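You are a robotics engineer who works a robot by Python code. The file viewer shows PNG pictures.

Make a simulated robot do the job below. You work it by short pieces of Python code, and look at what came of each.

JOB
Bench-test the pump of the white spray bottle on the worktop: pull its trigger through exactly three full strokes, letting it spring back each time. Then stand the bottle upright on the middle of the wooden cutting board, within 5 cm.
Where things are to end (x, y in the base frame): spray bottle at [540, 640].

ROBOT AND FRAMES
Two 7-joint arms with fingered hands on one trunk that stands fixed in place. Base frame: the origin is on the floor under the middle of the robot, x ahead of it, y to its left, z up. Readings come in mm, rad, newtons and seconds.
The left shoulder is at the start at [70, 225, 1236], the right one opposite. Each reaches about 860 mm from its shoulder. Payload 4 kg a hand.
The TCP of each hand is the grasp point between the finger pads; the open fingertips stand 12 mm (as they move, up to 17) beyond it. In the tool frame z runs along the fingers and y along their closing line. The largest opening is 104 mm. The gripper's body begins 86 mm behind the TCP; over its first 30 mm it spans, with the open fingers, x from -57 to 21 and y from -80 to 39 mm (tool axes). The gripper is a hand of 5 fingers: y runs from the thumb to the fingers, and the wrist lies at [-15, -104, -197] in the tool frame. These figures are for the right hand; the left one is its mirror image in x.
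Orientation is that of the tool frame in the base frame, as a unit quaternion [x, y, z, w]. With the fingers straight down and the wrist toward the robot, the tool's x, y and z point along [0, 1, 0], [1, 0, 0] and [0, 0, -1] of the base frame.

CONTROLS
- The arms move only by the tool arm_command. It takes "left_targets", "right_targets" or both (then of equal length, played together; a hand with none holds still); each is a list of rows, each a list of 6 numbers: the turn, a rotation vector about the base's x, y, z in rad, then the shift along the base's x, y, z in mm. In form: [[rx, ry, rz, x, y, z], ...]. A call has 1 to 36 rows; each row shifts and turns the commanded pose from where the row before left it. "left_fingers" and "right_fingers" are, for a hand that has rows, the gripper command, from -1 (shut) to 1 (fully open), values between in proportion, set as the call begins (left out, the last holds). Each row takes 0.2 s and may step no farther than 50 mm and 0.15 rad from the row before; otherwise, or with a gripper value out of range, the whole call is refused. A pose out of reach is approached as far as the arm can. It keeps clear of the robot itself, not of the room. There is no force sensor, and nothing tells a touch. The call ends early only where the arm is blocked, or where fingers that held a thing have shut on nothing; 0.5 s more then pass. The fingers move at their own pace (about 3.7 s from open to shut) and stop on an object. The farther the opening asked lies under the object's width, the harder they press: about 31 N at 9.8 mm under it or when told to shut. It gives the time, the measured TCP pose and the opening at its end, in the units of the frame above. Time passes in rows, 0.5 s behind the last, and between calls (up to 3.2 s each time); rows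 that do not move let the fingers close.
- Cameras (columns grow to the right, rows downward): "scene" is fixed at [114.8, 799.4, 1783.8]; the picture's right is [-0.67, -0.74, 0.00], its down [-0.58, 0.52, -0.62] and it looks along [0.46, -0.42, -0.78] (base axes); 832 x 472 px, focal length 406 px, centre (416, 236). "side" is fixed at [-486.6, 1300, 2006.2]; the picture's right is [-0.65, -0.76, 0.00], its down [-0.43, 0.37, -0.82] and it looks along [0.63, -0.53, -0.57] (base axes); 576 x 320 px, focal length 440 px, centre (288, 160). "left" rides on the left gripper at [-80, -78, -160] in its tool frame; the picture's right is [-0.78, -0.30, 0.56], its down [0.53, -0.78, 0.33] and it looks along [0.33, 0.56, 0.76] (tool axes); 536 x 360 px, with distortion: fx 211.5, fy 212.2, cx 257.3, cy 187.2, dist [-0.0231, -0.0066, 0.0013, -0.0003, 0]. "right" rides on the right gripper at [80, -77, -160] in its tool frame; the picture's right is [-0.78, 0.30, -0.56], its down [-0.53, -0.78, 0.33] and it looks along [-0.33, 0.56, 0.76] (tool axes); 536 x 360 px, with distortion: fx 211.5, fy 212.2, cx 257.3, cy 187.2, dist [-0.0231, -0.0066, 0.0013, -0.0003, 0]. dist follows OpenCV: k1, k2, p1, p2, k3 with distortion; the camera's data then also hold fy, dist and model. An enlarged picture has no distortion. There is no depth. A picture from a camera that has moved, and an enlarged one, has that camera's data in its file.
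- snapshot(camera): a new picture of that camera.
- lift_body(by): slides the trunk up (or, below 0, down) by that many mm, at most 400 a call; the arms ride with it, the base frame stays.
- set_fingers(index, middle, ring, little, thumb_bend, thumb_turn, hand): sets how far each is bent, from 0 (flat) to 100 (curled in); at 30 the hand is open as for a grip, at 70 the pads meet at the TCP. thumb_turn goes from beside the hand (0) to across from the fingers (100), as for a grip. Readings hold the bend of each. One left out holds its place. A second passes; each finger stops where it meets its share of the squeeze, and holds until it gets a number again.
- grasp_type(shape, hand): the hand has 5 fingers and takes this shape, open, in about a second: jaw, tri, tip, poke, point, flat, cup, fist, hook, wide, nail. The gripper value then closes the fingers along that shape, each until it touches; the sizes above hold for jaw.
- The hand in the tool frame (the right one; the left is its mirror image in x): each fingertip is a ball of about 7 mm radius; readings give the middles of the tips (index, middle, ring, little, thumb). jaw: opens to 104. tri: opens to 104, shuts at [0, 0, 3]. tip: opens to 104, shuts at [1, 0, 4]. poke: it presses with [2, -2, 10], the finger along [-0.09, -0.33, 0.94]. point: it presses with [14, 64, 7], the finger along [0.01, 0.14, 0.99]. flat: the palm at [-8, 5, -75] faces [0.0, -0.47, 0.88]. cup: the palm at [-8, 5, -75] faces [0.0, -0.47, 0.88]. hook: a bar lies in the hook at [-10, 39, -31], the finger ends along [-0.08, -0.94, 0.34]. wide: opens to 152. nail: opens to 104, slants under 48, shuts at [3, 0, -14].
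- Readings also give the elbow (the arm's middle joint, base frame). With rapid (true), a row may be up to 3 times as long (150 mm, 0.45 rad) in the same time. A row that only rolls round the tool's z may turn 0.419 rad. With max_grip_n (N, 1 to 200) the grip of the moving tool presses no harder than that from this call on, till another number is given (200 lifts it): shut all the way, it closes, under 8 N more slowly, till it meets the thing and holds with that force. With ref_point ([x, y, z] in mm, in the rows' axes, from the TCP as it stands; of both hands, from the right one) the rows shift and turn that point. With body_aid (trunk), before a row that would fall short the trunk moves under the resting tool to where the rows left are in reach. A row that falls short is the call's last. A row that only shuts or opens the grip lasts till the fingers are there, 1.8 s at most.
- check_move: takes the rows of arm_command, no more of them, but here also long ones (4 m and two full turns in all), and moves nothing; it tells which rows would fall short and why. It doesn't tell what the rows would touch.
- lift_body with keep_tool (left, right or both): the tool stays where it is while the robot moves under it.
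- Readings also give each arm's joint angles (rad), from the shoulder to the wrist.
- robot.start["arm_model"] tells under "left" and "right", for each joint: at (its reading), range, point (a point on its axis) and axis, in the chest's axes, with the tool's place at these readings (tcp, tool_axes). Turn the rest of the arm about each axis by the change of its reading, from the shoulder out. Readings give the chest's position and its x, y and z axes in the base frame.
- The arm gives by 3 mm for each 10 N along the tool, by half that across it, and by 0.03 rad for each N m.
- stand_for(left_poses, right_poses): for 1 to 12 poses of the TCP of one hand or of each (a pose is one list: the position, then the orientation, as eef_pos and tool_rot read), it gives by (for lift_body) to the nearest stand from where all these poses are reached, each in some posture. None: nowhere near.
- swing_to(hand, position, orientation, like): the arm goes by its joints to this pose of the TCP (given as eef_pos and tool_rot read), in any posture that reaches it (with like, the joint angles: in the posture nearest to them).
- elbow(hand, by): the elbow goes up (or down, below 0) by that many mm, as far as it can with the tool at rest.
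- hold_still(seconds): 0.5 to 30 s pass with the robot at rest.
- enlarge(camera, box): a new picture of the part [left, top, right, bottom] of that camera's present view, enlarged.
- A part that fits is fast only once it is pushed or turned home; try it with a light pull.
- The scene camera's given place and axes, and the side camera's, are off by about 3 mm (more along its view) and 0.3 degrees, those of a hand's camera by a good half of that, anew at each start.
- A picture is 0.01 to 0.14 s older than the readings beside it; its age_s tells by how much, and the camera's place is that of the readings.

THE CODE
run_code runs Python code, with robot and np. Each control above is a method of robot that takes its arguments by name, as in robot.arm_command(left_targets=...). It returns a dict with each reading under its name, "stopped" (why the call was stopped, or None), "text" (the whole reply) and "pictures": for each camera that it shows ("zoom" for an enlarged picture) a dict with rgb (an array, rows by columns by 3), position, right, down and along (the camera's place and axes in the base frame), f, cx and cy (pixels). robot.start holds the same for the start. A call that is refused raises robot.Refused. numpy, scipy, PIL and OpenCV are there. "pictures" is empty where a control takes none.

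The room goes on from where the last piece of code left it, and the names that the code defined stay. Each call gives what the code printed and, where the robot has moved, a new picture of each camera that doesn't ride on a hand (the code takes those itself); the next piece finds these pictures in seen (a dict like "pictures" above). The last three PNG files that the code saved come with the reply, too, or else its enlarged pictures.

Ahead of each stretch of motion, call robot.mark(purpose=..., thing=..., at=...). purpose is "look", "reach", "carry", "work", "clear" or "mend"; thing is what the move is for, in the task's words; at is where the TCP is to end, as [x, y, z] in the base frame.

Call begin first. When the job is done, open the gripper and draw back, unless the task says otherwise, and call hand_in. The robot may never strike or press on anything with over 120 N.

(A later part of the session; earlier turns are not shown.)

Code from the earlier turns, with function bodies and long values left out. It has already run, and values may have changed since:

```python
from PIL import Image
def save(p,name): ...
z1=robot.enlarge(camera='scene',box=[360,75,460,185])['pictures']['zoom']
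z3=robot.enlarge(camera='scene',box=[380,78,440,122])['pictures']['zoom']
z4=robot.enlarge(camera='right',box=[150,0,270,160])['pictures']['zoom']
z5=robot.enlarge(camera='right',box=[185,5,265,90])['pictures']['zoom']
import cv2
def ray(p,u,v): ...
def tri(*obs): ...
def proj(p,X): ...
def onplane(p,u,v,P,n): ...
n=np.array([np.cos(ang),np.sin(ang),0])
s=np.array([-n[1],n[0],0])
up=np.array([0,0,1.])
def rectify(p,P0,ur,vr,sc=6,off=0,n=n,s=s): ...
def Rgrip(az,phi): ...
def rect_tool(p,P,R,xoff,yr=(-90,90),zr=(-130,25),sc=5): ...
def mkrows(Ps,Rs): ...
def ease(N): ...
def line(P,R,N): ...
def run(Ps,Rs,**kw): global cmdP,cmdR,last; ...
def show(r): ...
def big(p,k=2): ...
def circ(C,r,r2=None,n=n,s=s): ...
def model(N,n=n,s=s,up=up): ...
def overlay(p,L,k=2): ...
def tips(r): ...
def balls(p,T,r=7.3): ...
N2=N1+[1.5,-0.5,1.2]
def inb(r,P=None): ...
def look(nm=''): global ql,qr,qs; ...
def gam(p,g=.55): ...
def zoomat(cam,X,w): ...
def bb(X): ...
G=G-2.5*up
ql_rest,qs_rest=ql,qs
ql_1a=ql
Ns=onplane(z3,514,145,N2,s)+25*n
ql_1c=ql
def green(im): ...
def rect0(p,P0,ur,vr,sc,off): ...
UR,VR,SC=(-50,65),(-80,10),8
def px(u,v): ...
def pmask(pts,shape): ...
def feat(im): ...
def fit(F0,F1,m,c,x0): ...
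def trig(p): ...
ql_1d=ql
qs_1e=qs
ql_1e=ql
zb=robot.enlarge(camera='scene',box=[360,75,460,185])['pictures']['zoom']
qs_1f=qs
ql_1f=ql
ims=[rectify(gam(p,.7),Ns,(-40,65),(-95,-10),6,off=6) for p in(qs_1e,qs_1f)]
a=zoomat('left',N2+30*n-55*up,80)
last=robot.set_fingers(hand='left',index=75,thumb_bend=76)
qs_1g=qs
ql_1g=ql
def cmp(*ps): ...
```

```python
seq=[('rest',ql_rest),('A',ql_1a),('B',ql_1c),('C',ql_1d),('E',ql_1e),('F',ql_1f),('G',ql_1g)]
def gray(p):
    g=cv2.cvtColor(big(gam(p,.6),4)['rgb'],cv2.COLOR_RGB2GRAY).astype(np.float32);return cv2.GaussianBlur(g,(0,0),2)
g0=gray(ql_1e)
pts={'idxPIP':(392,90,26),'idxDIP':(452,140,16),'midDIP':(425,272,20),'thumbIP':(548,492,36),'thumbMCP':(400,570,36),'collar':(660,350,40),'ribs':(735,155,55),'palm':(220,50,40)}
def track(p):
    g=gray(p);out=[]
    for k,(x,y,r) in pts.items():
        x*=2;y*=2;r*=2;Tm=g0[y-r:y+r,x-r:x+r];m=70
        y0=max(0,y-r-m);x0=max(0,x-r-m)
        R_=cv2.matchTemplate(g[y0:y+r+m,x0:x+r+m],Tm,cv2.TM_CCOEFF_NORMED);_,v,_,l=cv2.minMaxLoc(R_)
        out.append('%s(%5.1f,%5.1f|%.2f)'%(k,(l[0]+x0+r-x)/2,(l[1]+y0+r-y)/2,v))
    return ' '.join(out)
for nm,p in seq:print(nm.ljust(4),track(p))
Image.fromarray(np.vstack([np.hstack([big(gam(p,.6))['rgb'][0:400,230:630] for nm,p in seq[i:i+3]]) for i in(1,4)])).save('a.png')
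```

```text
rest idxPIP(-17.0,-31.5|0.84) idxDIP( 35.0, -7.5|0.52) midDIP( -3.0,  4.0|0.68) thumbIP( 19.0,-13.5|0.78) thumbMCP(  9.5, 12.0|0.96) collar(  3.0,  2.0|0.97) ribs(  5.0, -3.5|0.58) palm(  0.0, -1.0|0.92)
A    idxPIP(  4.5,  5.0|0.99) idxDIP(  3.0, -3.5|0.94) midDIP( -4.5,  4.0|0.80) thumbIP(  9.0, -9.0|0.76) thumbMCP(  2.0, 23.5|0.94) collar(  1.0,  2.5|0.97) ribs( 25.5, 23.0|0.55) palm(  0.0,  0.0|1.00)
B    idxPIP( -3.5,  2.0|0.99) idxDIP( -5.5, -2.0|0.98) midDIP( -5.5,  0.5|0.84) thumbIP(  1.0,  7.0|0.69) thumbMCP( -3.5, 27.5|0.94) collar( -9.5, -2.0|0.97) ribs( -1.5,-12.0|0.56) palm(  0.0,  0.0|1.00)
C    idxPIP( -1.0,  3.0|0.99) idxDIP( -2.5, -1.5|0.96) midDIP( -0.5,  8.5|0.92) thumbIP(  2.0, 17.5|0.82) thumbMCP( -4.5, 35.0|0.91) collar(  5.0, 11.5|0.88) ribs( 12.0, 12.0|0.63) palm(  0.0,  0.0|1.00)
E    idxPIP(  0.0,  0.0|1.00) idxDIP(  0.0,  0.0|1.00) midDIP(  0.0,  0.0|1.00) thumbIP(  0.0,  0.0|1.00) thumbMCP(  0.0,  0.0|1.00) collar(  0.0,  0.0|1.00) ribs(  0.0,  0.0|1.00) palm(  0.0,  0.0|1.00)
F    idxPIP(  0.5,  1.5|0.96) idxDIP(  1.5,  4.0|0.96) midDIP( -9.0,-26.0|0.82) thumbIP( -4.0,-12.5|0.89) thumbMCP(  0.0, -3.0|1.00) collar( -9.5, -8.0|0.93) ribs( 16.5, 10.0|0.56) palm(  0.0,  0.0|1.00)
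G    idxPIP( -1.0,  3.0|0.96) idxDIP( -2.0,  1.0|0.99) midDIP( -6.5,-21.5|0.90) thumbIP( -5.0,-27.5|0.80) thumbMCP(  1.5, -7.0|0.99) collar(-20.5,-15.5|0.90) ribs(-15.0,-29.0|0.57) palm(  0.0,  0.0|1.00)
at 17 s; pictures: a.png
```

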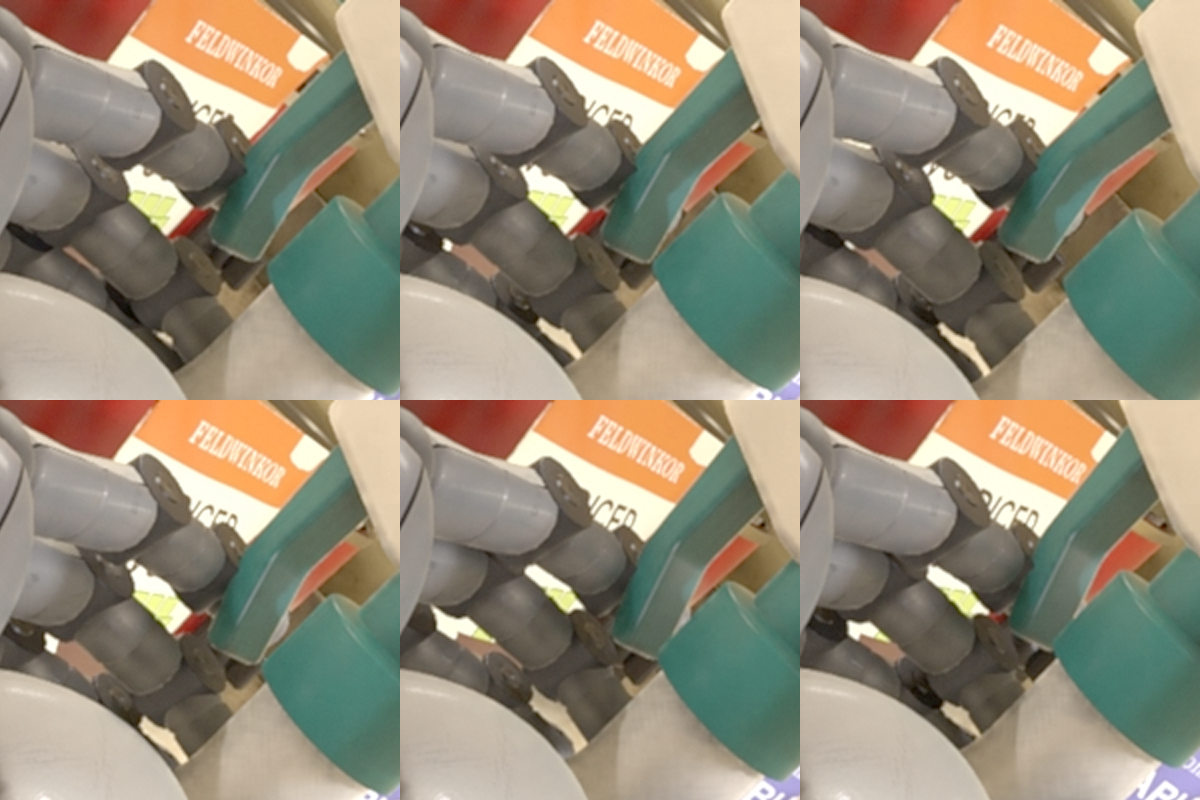

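```python
last=robot.set_fingers(hand='left',index=75,middle=59,ring=56,little=56);show(last)
look();qs_1h=qs;ql_1h=ql;trig(qs);print(track(ql))
cmp(qs_1g,qs)
```

```text
t 17.6 stopped None
  left_eef_pos [850.5, 163.1, 1103.1]
  left_tool_rot [0.415, 0.574, -0.271, 0.652]
  left_grip_width 38.3
  left_bend [45.0, 58.0, 56.0, 55.0, 67.0, 100.0]
  left_fingertips [[-5.9, 37.6, 5.0], [11.1, 21.9, 4.1], [25.6, 24.7, 1.5], [43.5, 28.0, -11.2], [-0.1, -14.9, 4.1]]
  left_joint angles [0.979, 0.089, 0.023, 0.642, 1.805, -0.478, -0.346]
  left_elbow [355.2, 254.2, 1070.4]
head [ 9.535 -2.44  -0.739] | trigger tip travel 16.96 mm, dv -0.14, angle 19.99 deg res 0.047 0.081
idxPIP( -4.0, -1.5|0.98) idxDIP( -5.0, -5.0|0.97) midDIP(  7.5, 27.5|0.37) thumbIP( -7.5,-26.5|0.70) thumbMCP(  0.5,-11.5|0.98) collar(-35.0,-24.0|0.85) ribs(  0.5,-20.5|0.50) palm(  0.0,  0.0|1.00)
at 18 s; pictures: scene, side, r1.png, a.png, qr.png
```

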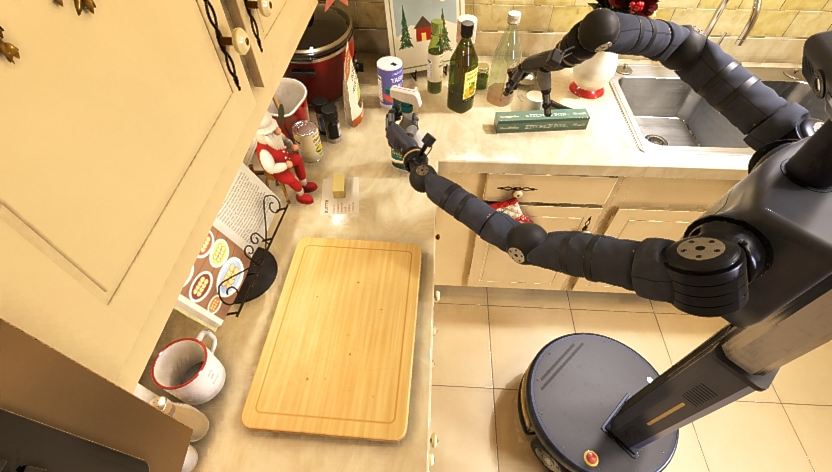

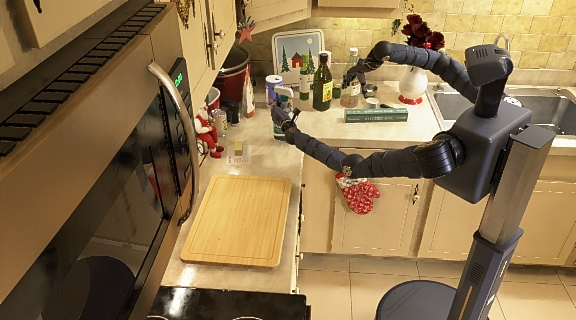

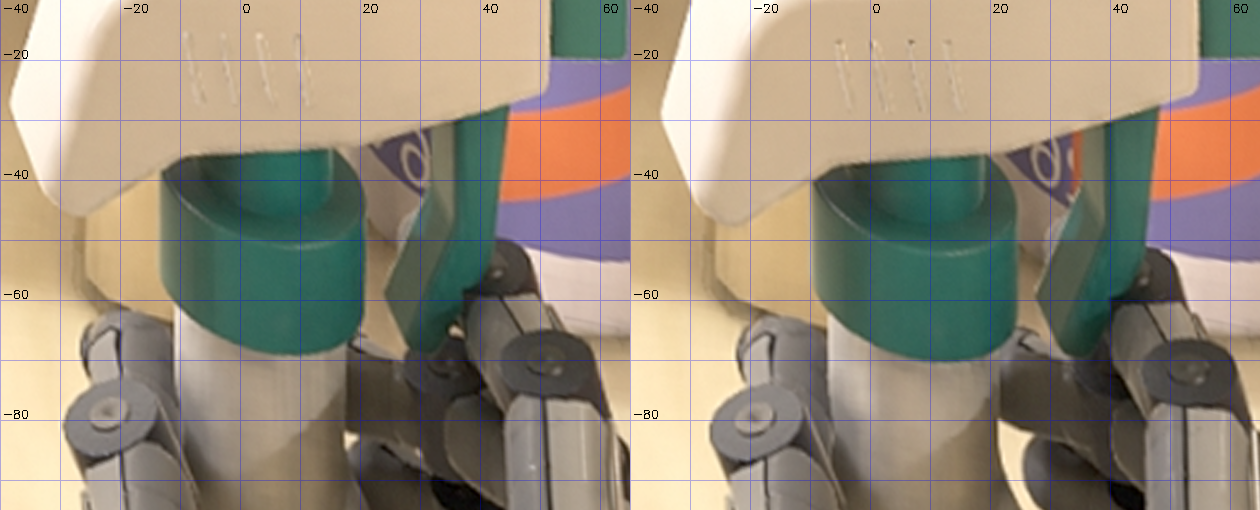

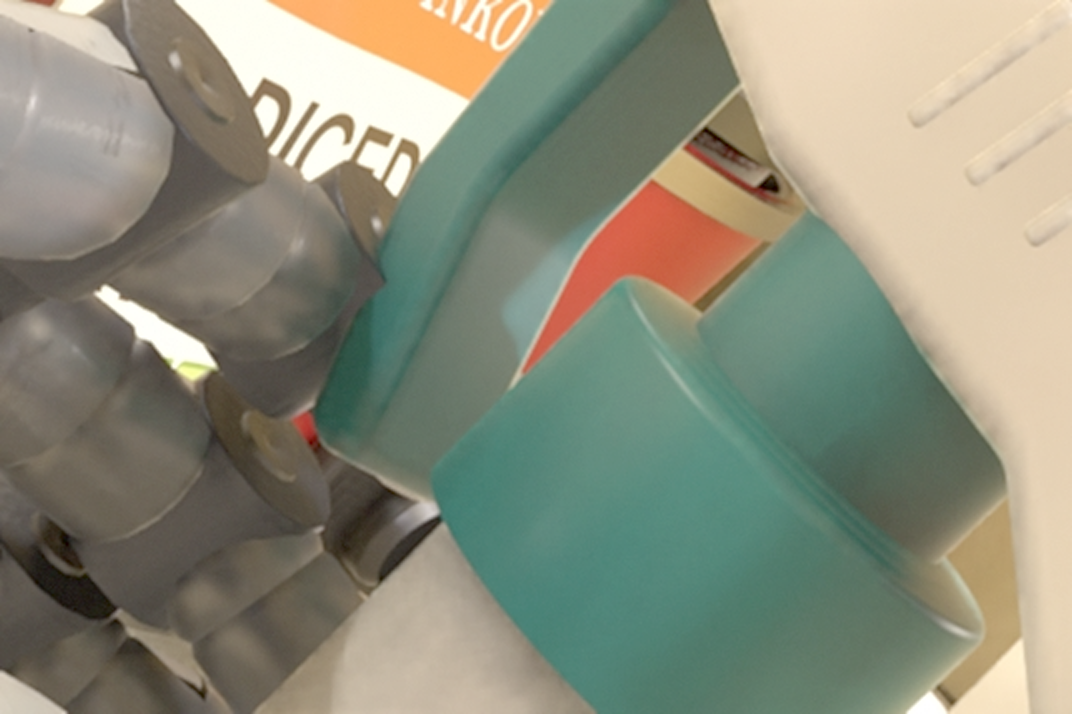

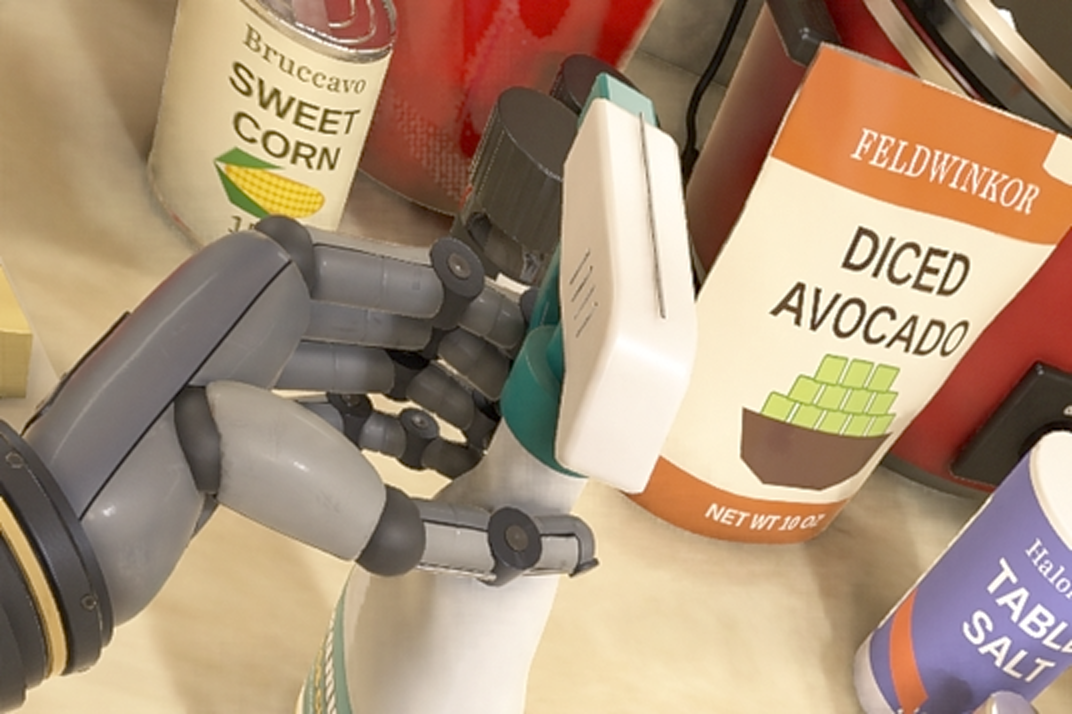

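```python
zb0=robot.enlarge(camera='scene',box=[360,75,460,185])['pictures']['zoom']
robot.mark(purpose='work',thing='trigger of the spray bottle',at=[float(x) for x in G])
last=robot.set_fingers(hand='left',index=23,middle=72,ring=67,little=62,thumb_bend=64);show(last)
look();qs_r1=qs;trig(qs)
zb=robot.enlarge(camera='scene',box=[360,75,460,185])['pictures']['zoom']
Image.fromarray(np.hstack([np.asarray(z['rgb'])[:,280:560] for z in(z1,zb0,zb)]).astype(np.uint8)).resize((1260,708)).save('a.png')
save(big(gam(ql,.7)),'ql.png')
```

```text
t 18.9 stopped None
  left_eef_pos [849.6, 164.3, 1106.3]
  left_tool_rot [0.421, 0.568, -0.264, 0.656]
  left_grip_width 71.4
  left_bend [24.0, 71.0, 66.0, 63.0, 64.0, 100.0]
  left_fingertips [[-6.4, 67.1, -1.1], [12.4, 4.9, 1.9], [28.6, 11.9, 0.5], [43.1, 19.0, -12.6], [1.4, -19.0, 3.0]]
  left_joint angles [0.983, 0.086, 0.035, 0.639, 1.813, -0.487, -0.379]
  left_elbow [354.8, 253.0, 1070.3]
head [ 5.459 -9.412 -1.727] | trigger tip travel 3.47 mm, dv 5.47, angle 3.48 deg res 0.145 0.100
at 19 s; pictures: scene, side, qs.png, a.png, ql.png
```

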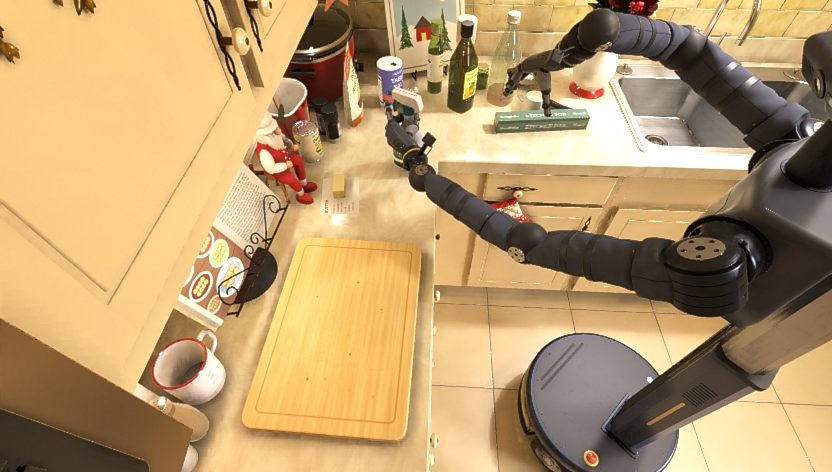

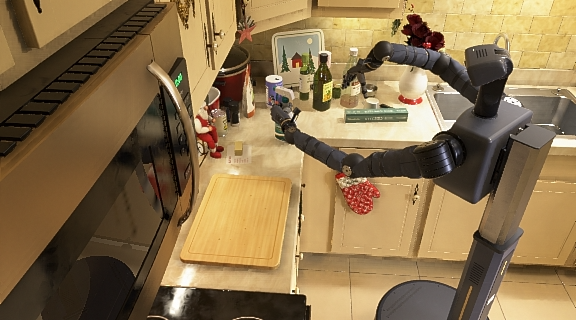

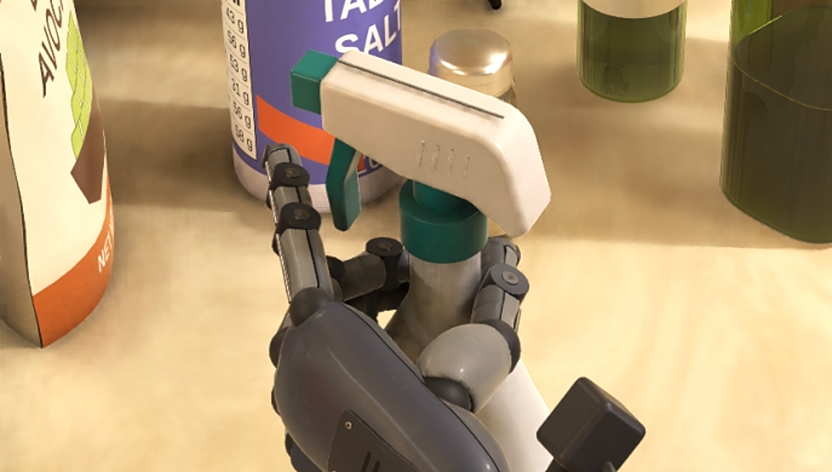

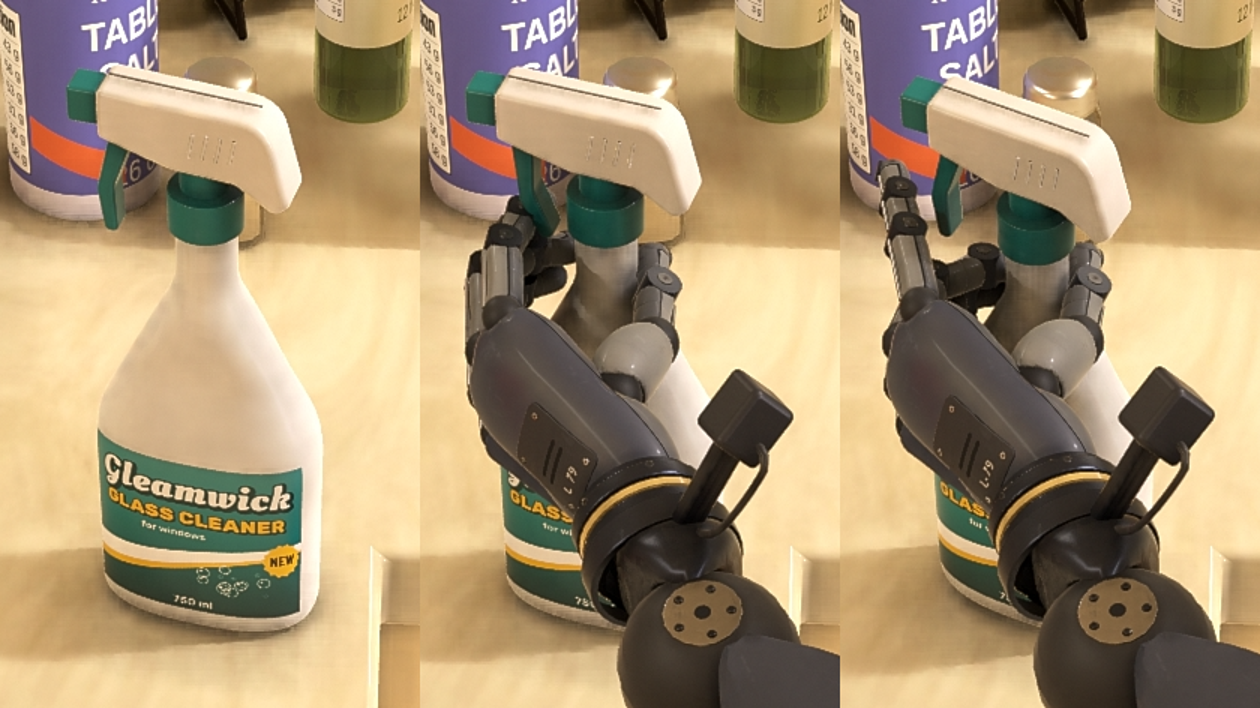

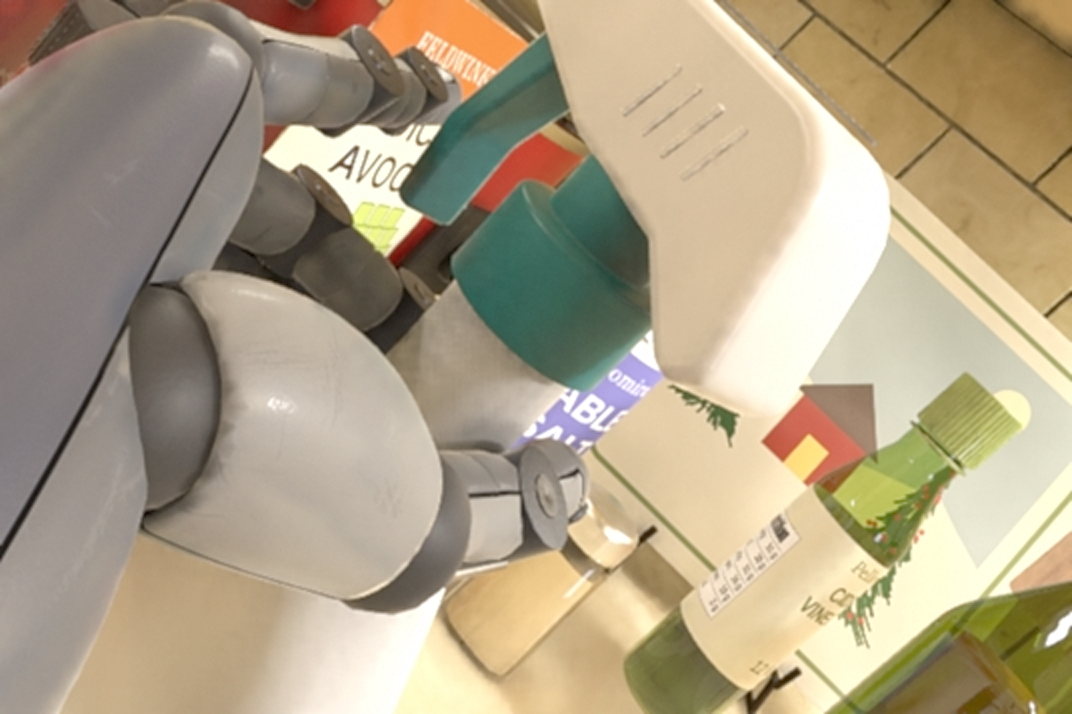

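```python
save(big(gam(qr,.7)),'qr.png')
zr=robot.enlarge(camera='right',box=[150,0,270,160])['pictures']['zoom']
Image.fromarray(np.hstack([big(z)['rgb'][:,250:750] for z in(z4,zr)])).save('a.png')
c=zoomat('side',N2-50*up,50);save(big(gam(c,.7),1.5),'c.png')
```

```text
at 19 s; pictures: qr.png, a.png, c.png
```

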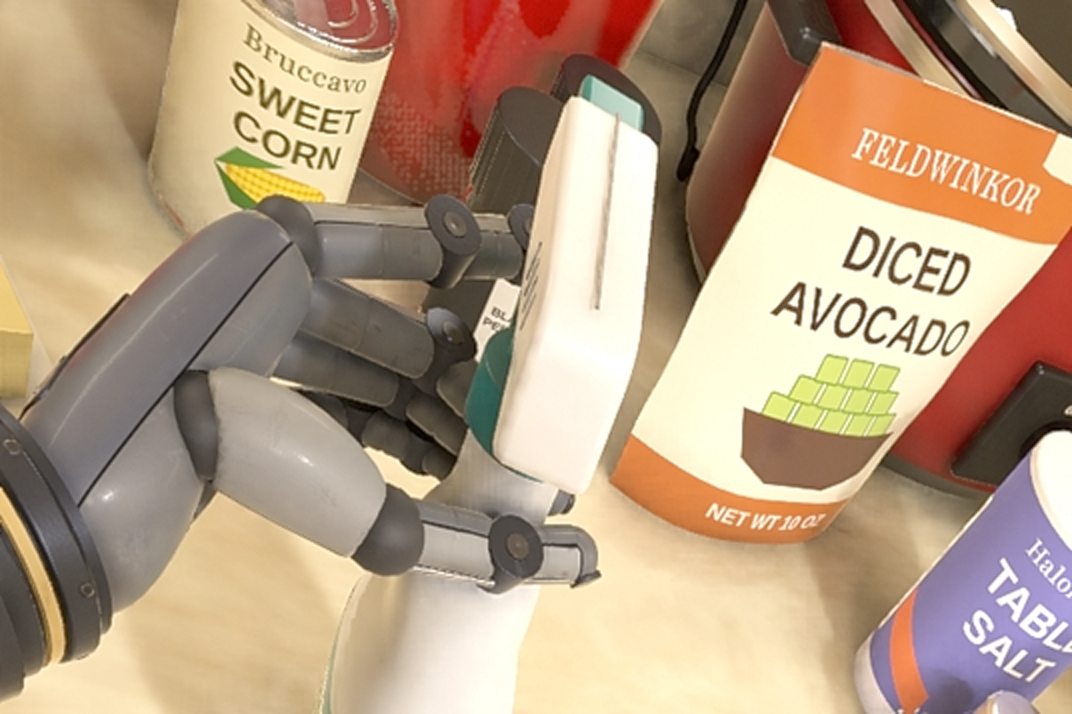

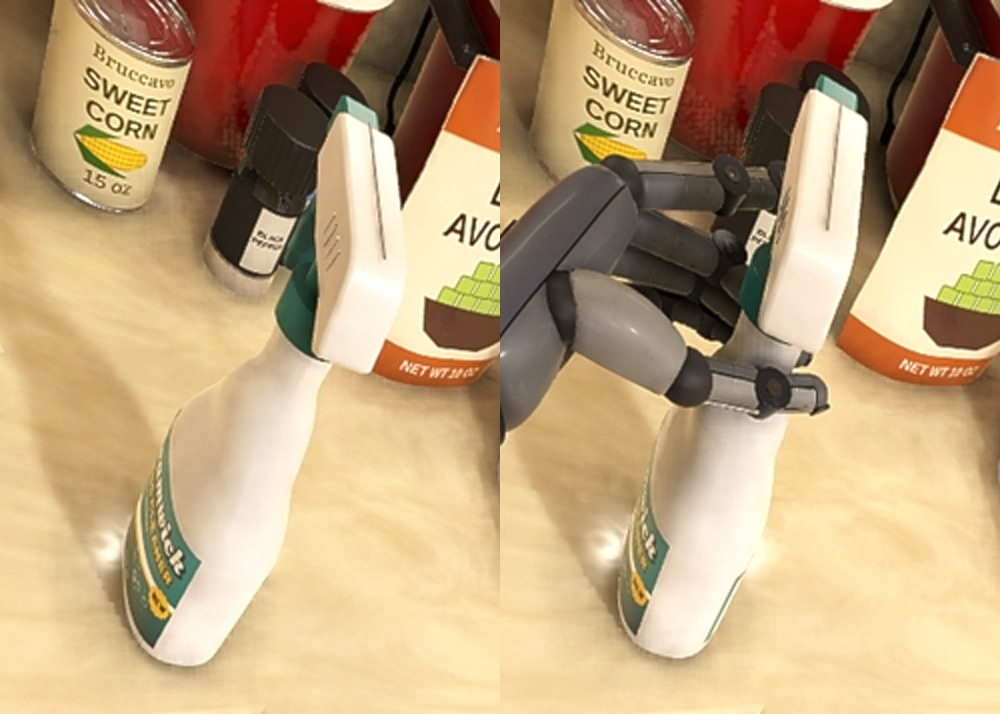

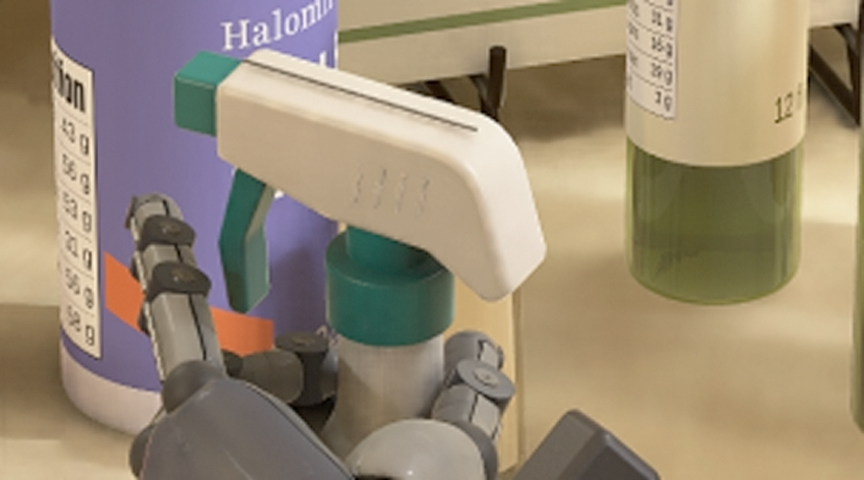

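```python
f0=tri((z3,260,91),(z5,282,87))[0];b0=tri((z3,514,145),(z5,297,213))[0]
QR=big(qr)
f1,e1=tri((qs,338,59),(QR,618,119));b1,e2=tri((qs,503,117),(QR,596,308))
print(e1,e2)
def nsu(d):return np.array([d@n,d@s,d@up])
print('front',nsu(f1-f0),'back',nsu(b1-b0))
for d in(f0-b0,f1-b1):print(np.degrees(np.arctan2(d[1],d[0])),np.degrees(np.arcsin(d[2]/np.linalg.norm(d))),np.linalg.norm(d))
print('axis top shift',nsu((b1-b0)+(25/66.5)*((f1-f0)-(b1-b0))))
# heel of the base
h0=onplane(big(z4),250+185,665,[0,0,912],up);h1=onplane(big(zr),250+172,658,[0,0,912],up);print('heel',nsu(h1-h0),bb(h0))
```

```text
[2.3, 2.3] [1.8, 1.8]
front [-0.971 12.556  2.864] back [-1.065 23.84   1.821]
31.377208264133927 2.5376072421505644 65.7653312338898
21.649394449251776 3.388808090411622 66.89649827211504
axis top shift [-1.03  19.598  2.213]
heel [5.109 7.062 0.   ] [ -50.811   -3.881 -269.081]
at 19 s; pictures: none, as the robot has not moved
```

```python
robot.mark(purpose='mend',thing='white spray bottle',at=[float(x) for x in G])
last=robot.set_fingers(hand='left',middle=58,ring=57,little=56,thumb_bend=54);show(last);print(inb(last))
```

```text
t 20.0 stopped None
  left_eef_pos [850.1, 164.9, 1104.2]
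  left_tool_rot [0.418, 0.571, -0.267, 0.654]
  left_grip_width 81.4
  left_bend [24.0, 57.0, 57.0, 56.0, 51.0, 100.0]
  left_fingertips [[-6.7, 66.8, -0.5], [12.5, 24.0, 3.1], [28.1, 25.6, 0.5], [42.6, 26.8, -12.4], [2.5, -29.1, 3.9]]
  left_joint angles [0.979, 0.087, 0.03, 0.641, 1.81, -0.483, -0.365]
  left_elbow [353.1, 256.6, 1069.3]
[[  66.615    0.11   -54.221]
 [  29.735   -3.494  -83.21 ]
 [  35.057   -0.86   -97.955]
 [  39.71    12.071 -111.712]
 [ -24.205   -4.37   -86.353]]
at 20 s; pictures: scene, side
```

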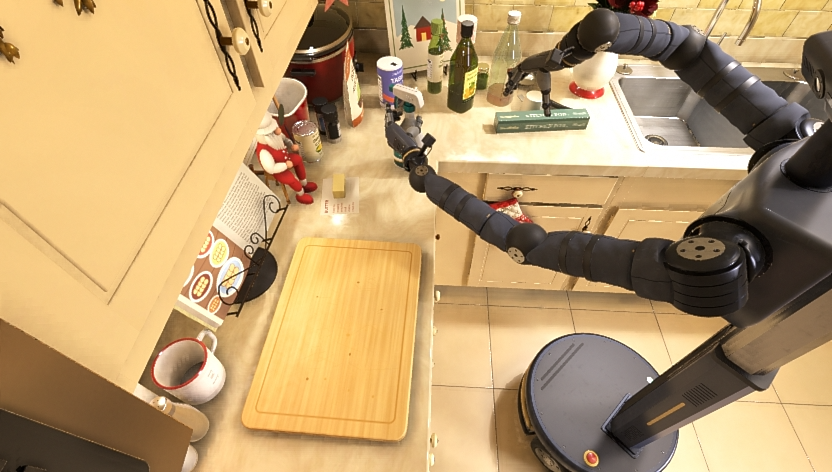

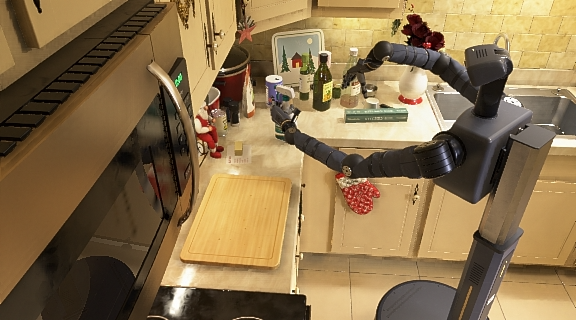

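```python
look()
```

```text
at 21 s; pictures: ql.png, qr.png, qs.png
```

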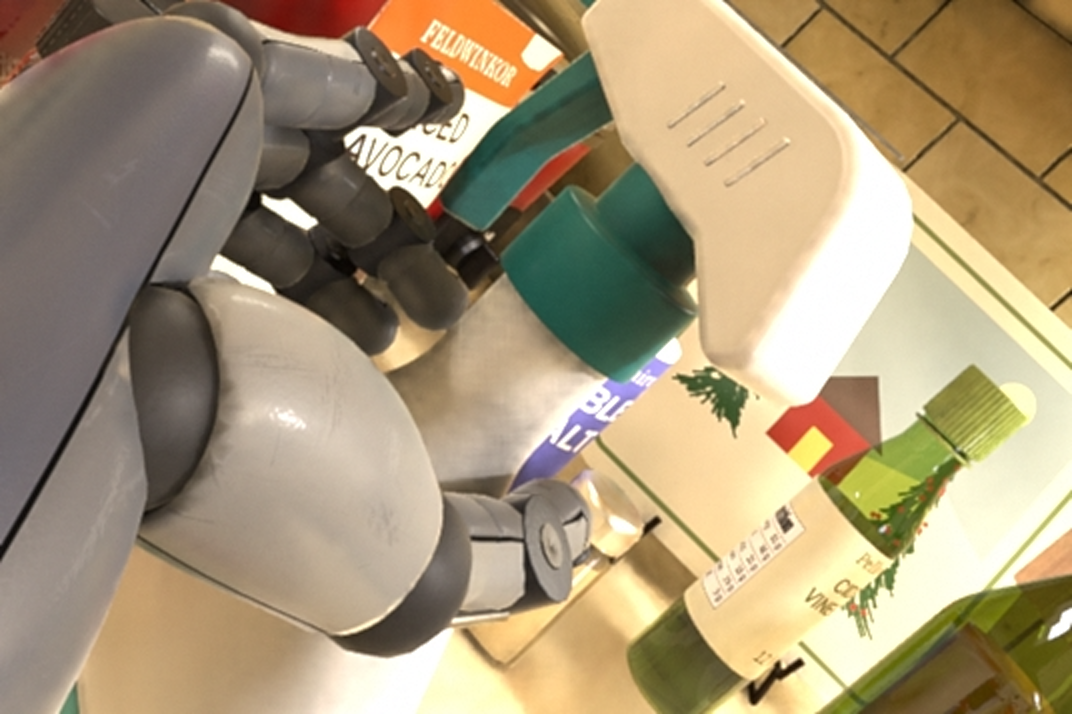

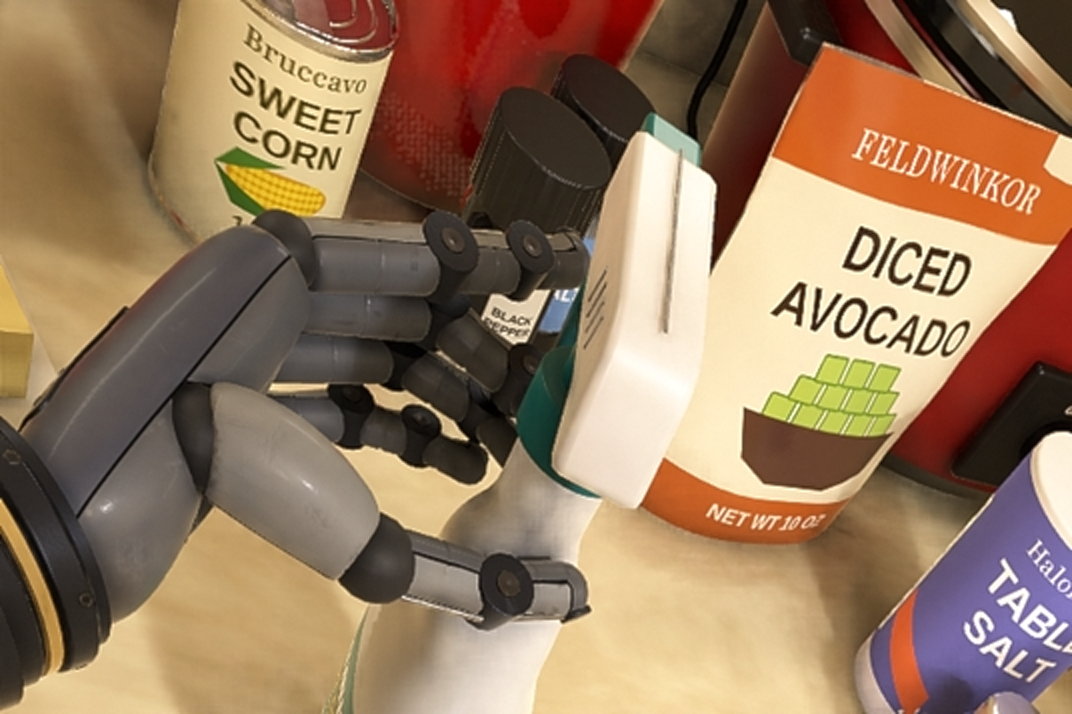

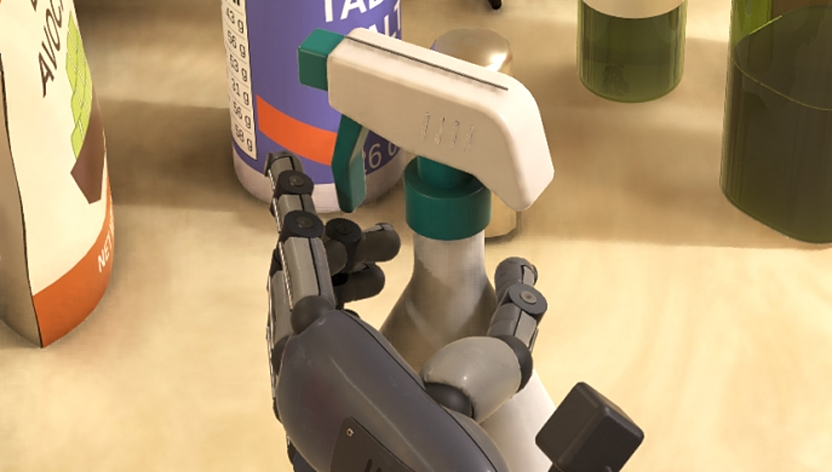

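```python
QR=big(qr)
f1,e1=tri((qs,345,36),(QR,681,153));b1,e2=tri((qs,507,89),(QR,666,331))
print(e1,e2,'front',nsu(f1-f0),'back',nsu(b1-b0))
d=f1-b1;az2=np.degrees(np.arctan2(d[1],d[0]));print(az2,np.degrees(np.arcsin(d[2]/np.linalg.norm(d))),np.linalg.norm(d))
sh=(b1-b0)+(25/66.5)*((f1-f0)-(b1-b0));print(nsu(sh))
n_old,s_old,N2_old,Ns_old=n.copy(),s.copy(),N2.copy(),Ns.copy()
N3=N2+[sh[0],sh[1],0]
Rg2=Rgrip(az2+1,12);M2=Rg2.as_matrix()
G2=N3-77*up+3*M2[:,1]-1.0*M2[:,2]
print(G2,G2-G)
print(robot.check_move(left_targets=mkrows(*line(G2,Rg2,4)))['text'])
```

```text
[2.0, 2.0] [1.6, 1.6] front [ 2.707 -5.992  1.008] back [2.97  5.414 1.392]
21.49318675938857 2.1780476595555243 66.49645556708904
[2.871 1.126 1.248]
[ 851.14   167.999 1104.705] [0.618 2.905 0.156]
every row is in reach
left fingertips at the last pose, as now bent (base frame): [[910.0, 193.0, 1126.0], [876.0, 175.0, 1099.0], [879.0, 179.0, 1084.0], [879.0, 192.0, 1070.0], [826.0, 155.0, 1096.0]]
at 21 s; pictures: scene, side
```

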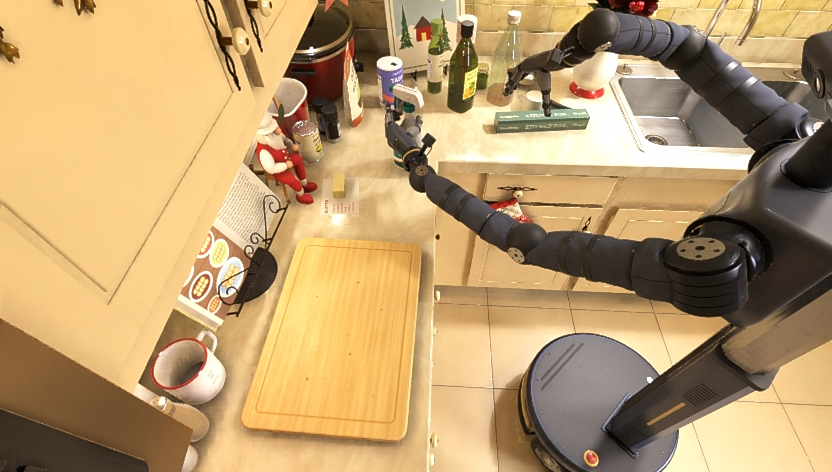

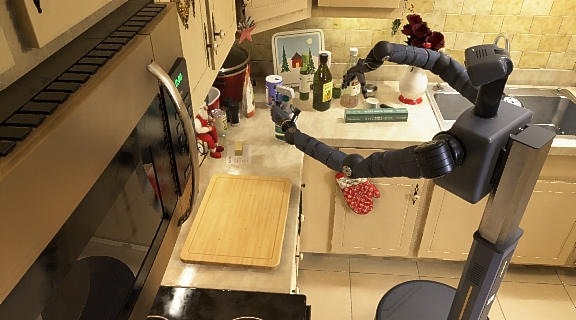

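```python
robot.mark(purpose='mend',thing='white spray bottle',at=[float(x) for x in G2])
run(*line(G2,Rg2,4))
a_=np.radians(az2);n[:]=[np.cos(a_),np.sin(a_),0];s[:]=[-n[1],n[0],0];N2=N3;G=G2;Rg=Rg2
print(inb(last))
look();qs_rest2=qs;ql_rest2=ql
Ns=onplane(qs,507,89,N2,s)+25*n
ref=rect0(qs_rest2,Ns,UR,VR,SC,6)
```

```text
t 22.0 stopped None
  left_eef_pos [849.3, 168.2, 1104.3]
  left_tool_rot [0.451, 0.543, -0.329, 0.627]
  left_grip_width 80.5
  left_bend [24.0, 57.0, 56.0, 56.0, 53.0, 100.0]
  left_fingertips [[-6.7, 66.8, -0.5], [10.6, 24.2, 2.9], [27.1, 25.0, -0.2], [42.6, 26.8, -12.4], [1.8, -27.4, 2.2]]
  left_joint angles [1.253, 0.124, 0.213, 0.103, 1.833, -0.764, -0.627]
  left_elbow [388.3, 269.9, 1155.0]
[[  65.194    3.712  -56.313]
 [  27.207   -0.504  -82.098]
 [  31.367    2.628  -98.079]
 [  36.121   14.876 -112.901]
 [ -25.098   -0.822  -84.243]]
at 22 s; pictures: scene, side, ql.png, qr.png, qs.png
```

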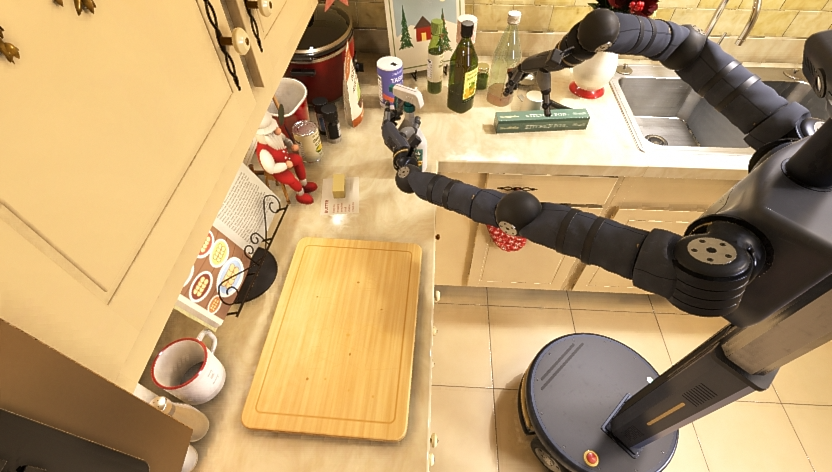

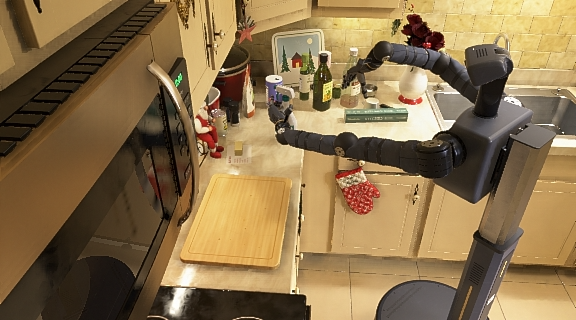

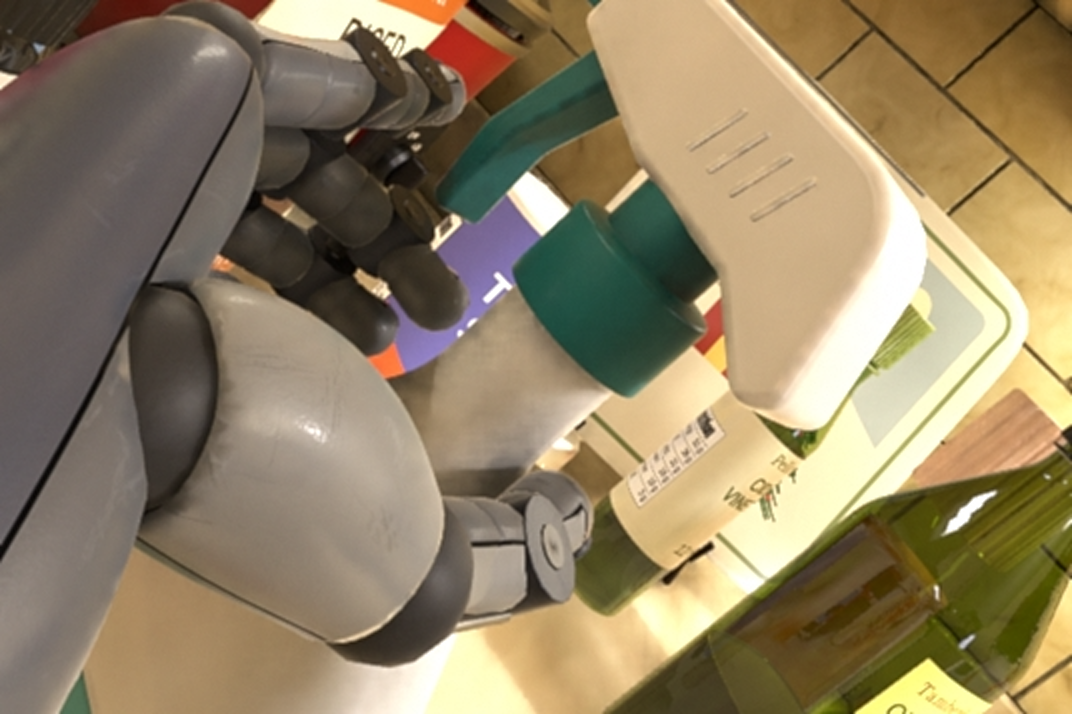

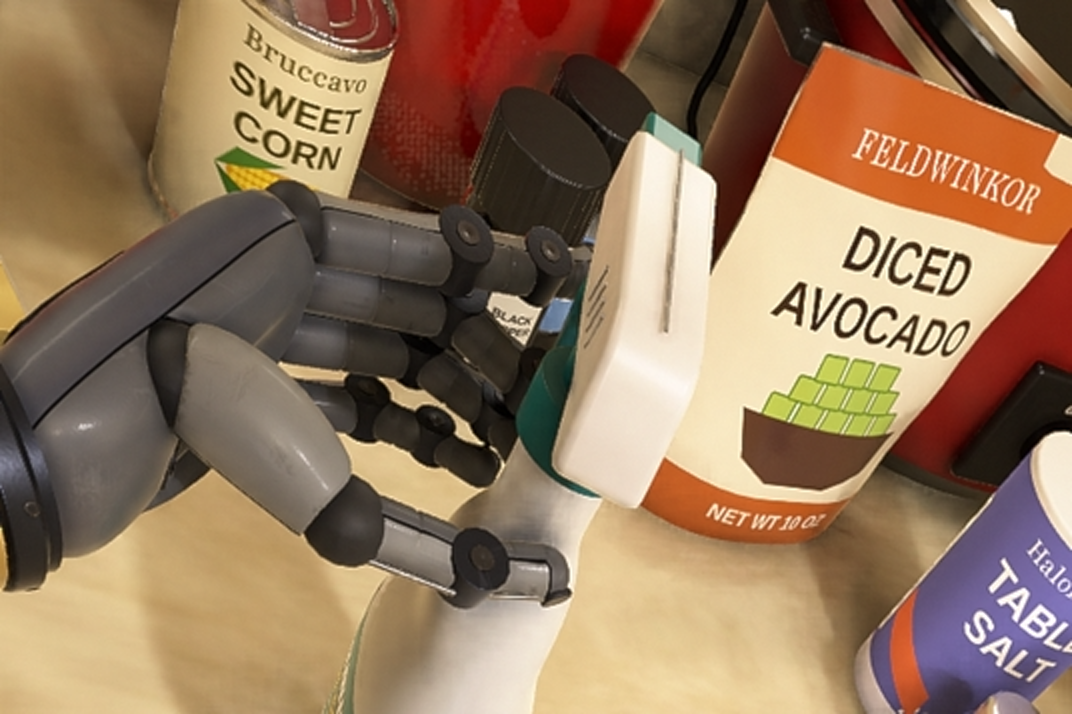

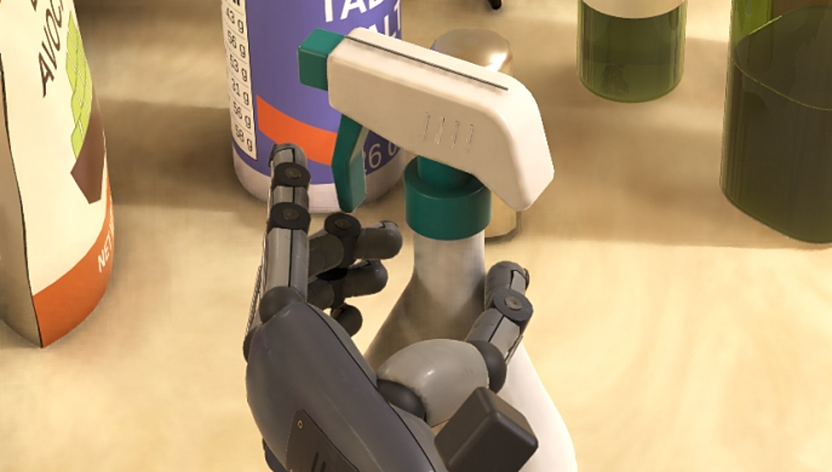

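```python
robot.mark(purpose='work',thing='trigger of the spray bottle',at=[float(x) for x in G])
last=robot.set_fingers(hand='left',index=75,thumb_bend=62,thumb_turn=97,middle=60,ring=59,little=58);show(last);print(inb(last))
look();qs_2a=qs;ql_2a=ql;trig(qs)
cmp(qs_rest2,qs)
```

```text
t 23.5 stopped None
  left_eef_pos [849.6, 167.7, 1104.3]
  left_tool_rot [0.449, 0.545, -0.333, 0.625]
  left_grip_width 43.2
  left_bend [47.0, 60.0, 59.0, 57.0, 61.0, 98.0]
  left_fingertips [[-10.8, 29.4, 7.7], [11.2, 19.9, 2.6], [26.2, 22.3, -0.3], [42.6, 26.8, -12.4], [-6.0, -28.0, 4.8]]
  left_joint angles [1.26, 0.124, 0.209, 0.093, 1.829, -0.763, -0.618]
  left_elbow [384.5, 268.8, 1157.5]
[[  28.176   -5.861  -60.345]
 [  23.141   -0.913  -83.806]
 [  28.418    2.036  -98.041]
 [  35.874   14.22  -113.258]
 [ -27.174   -3.948  -76.437]]
head [-6.398  4.654 -1.432] | trigger tip travel 16.32 mm, dv 0.05, angle 19.46 deg res 0.039 0.114
at 24 s; pictures: scene, side, r1.png, a.png, qr.png
```

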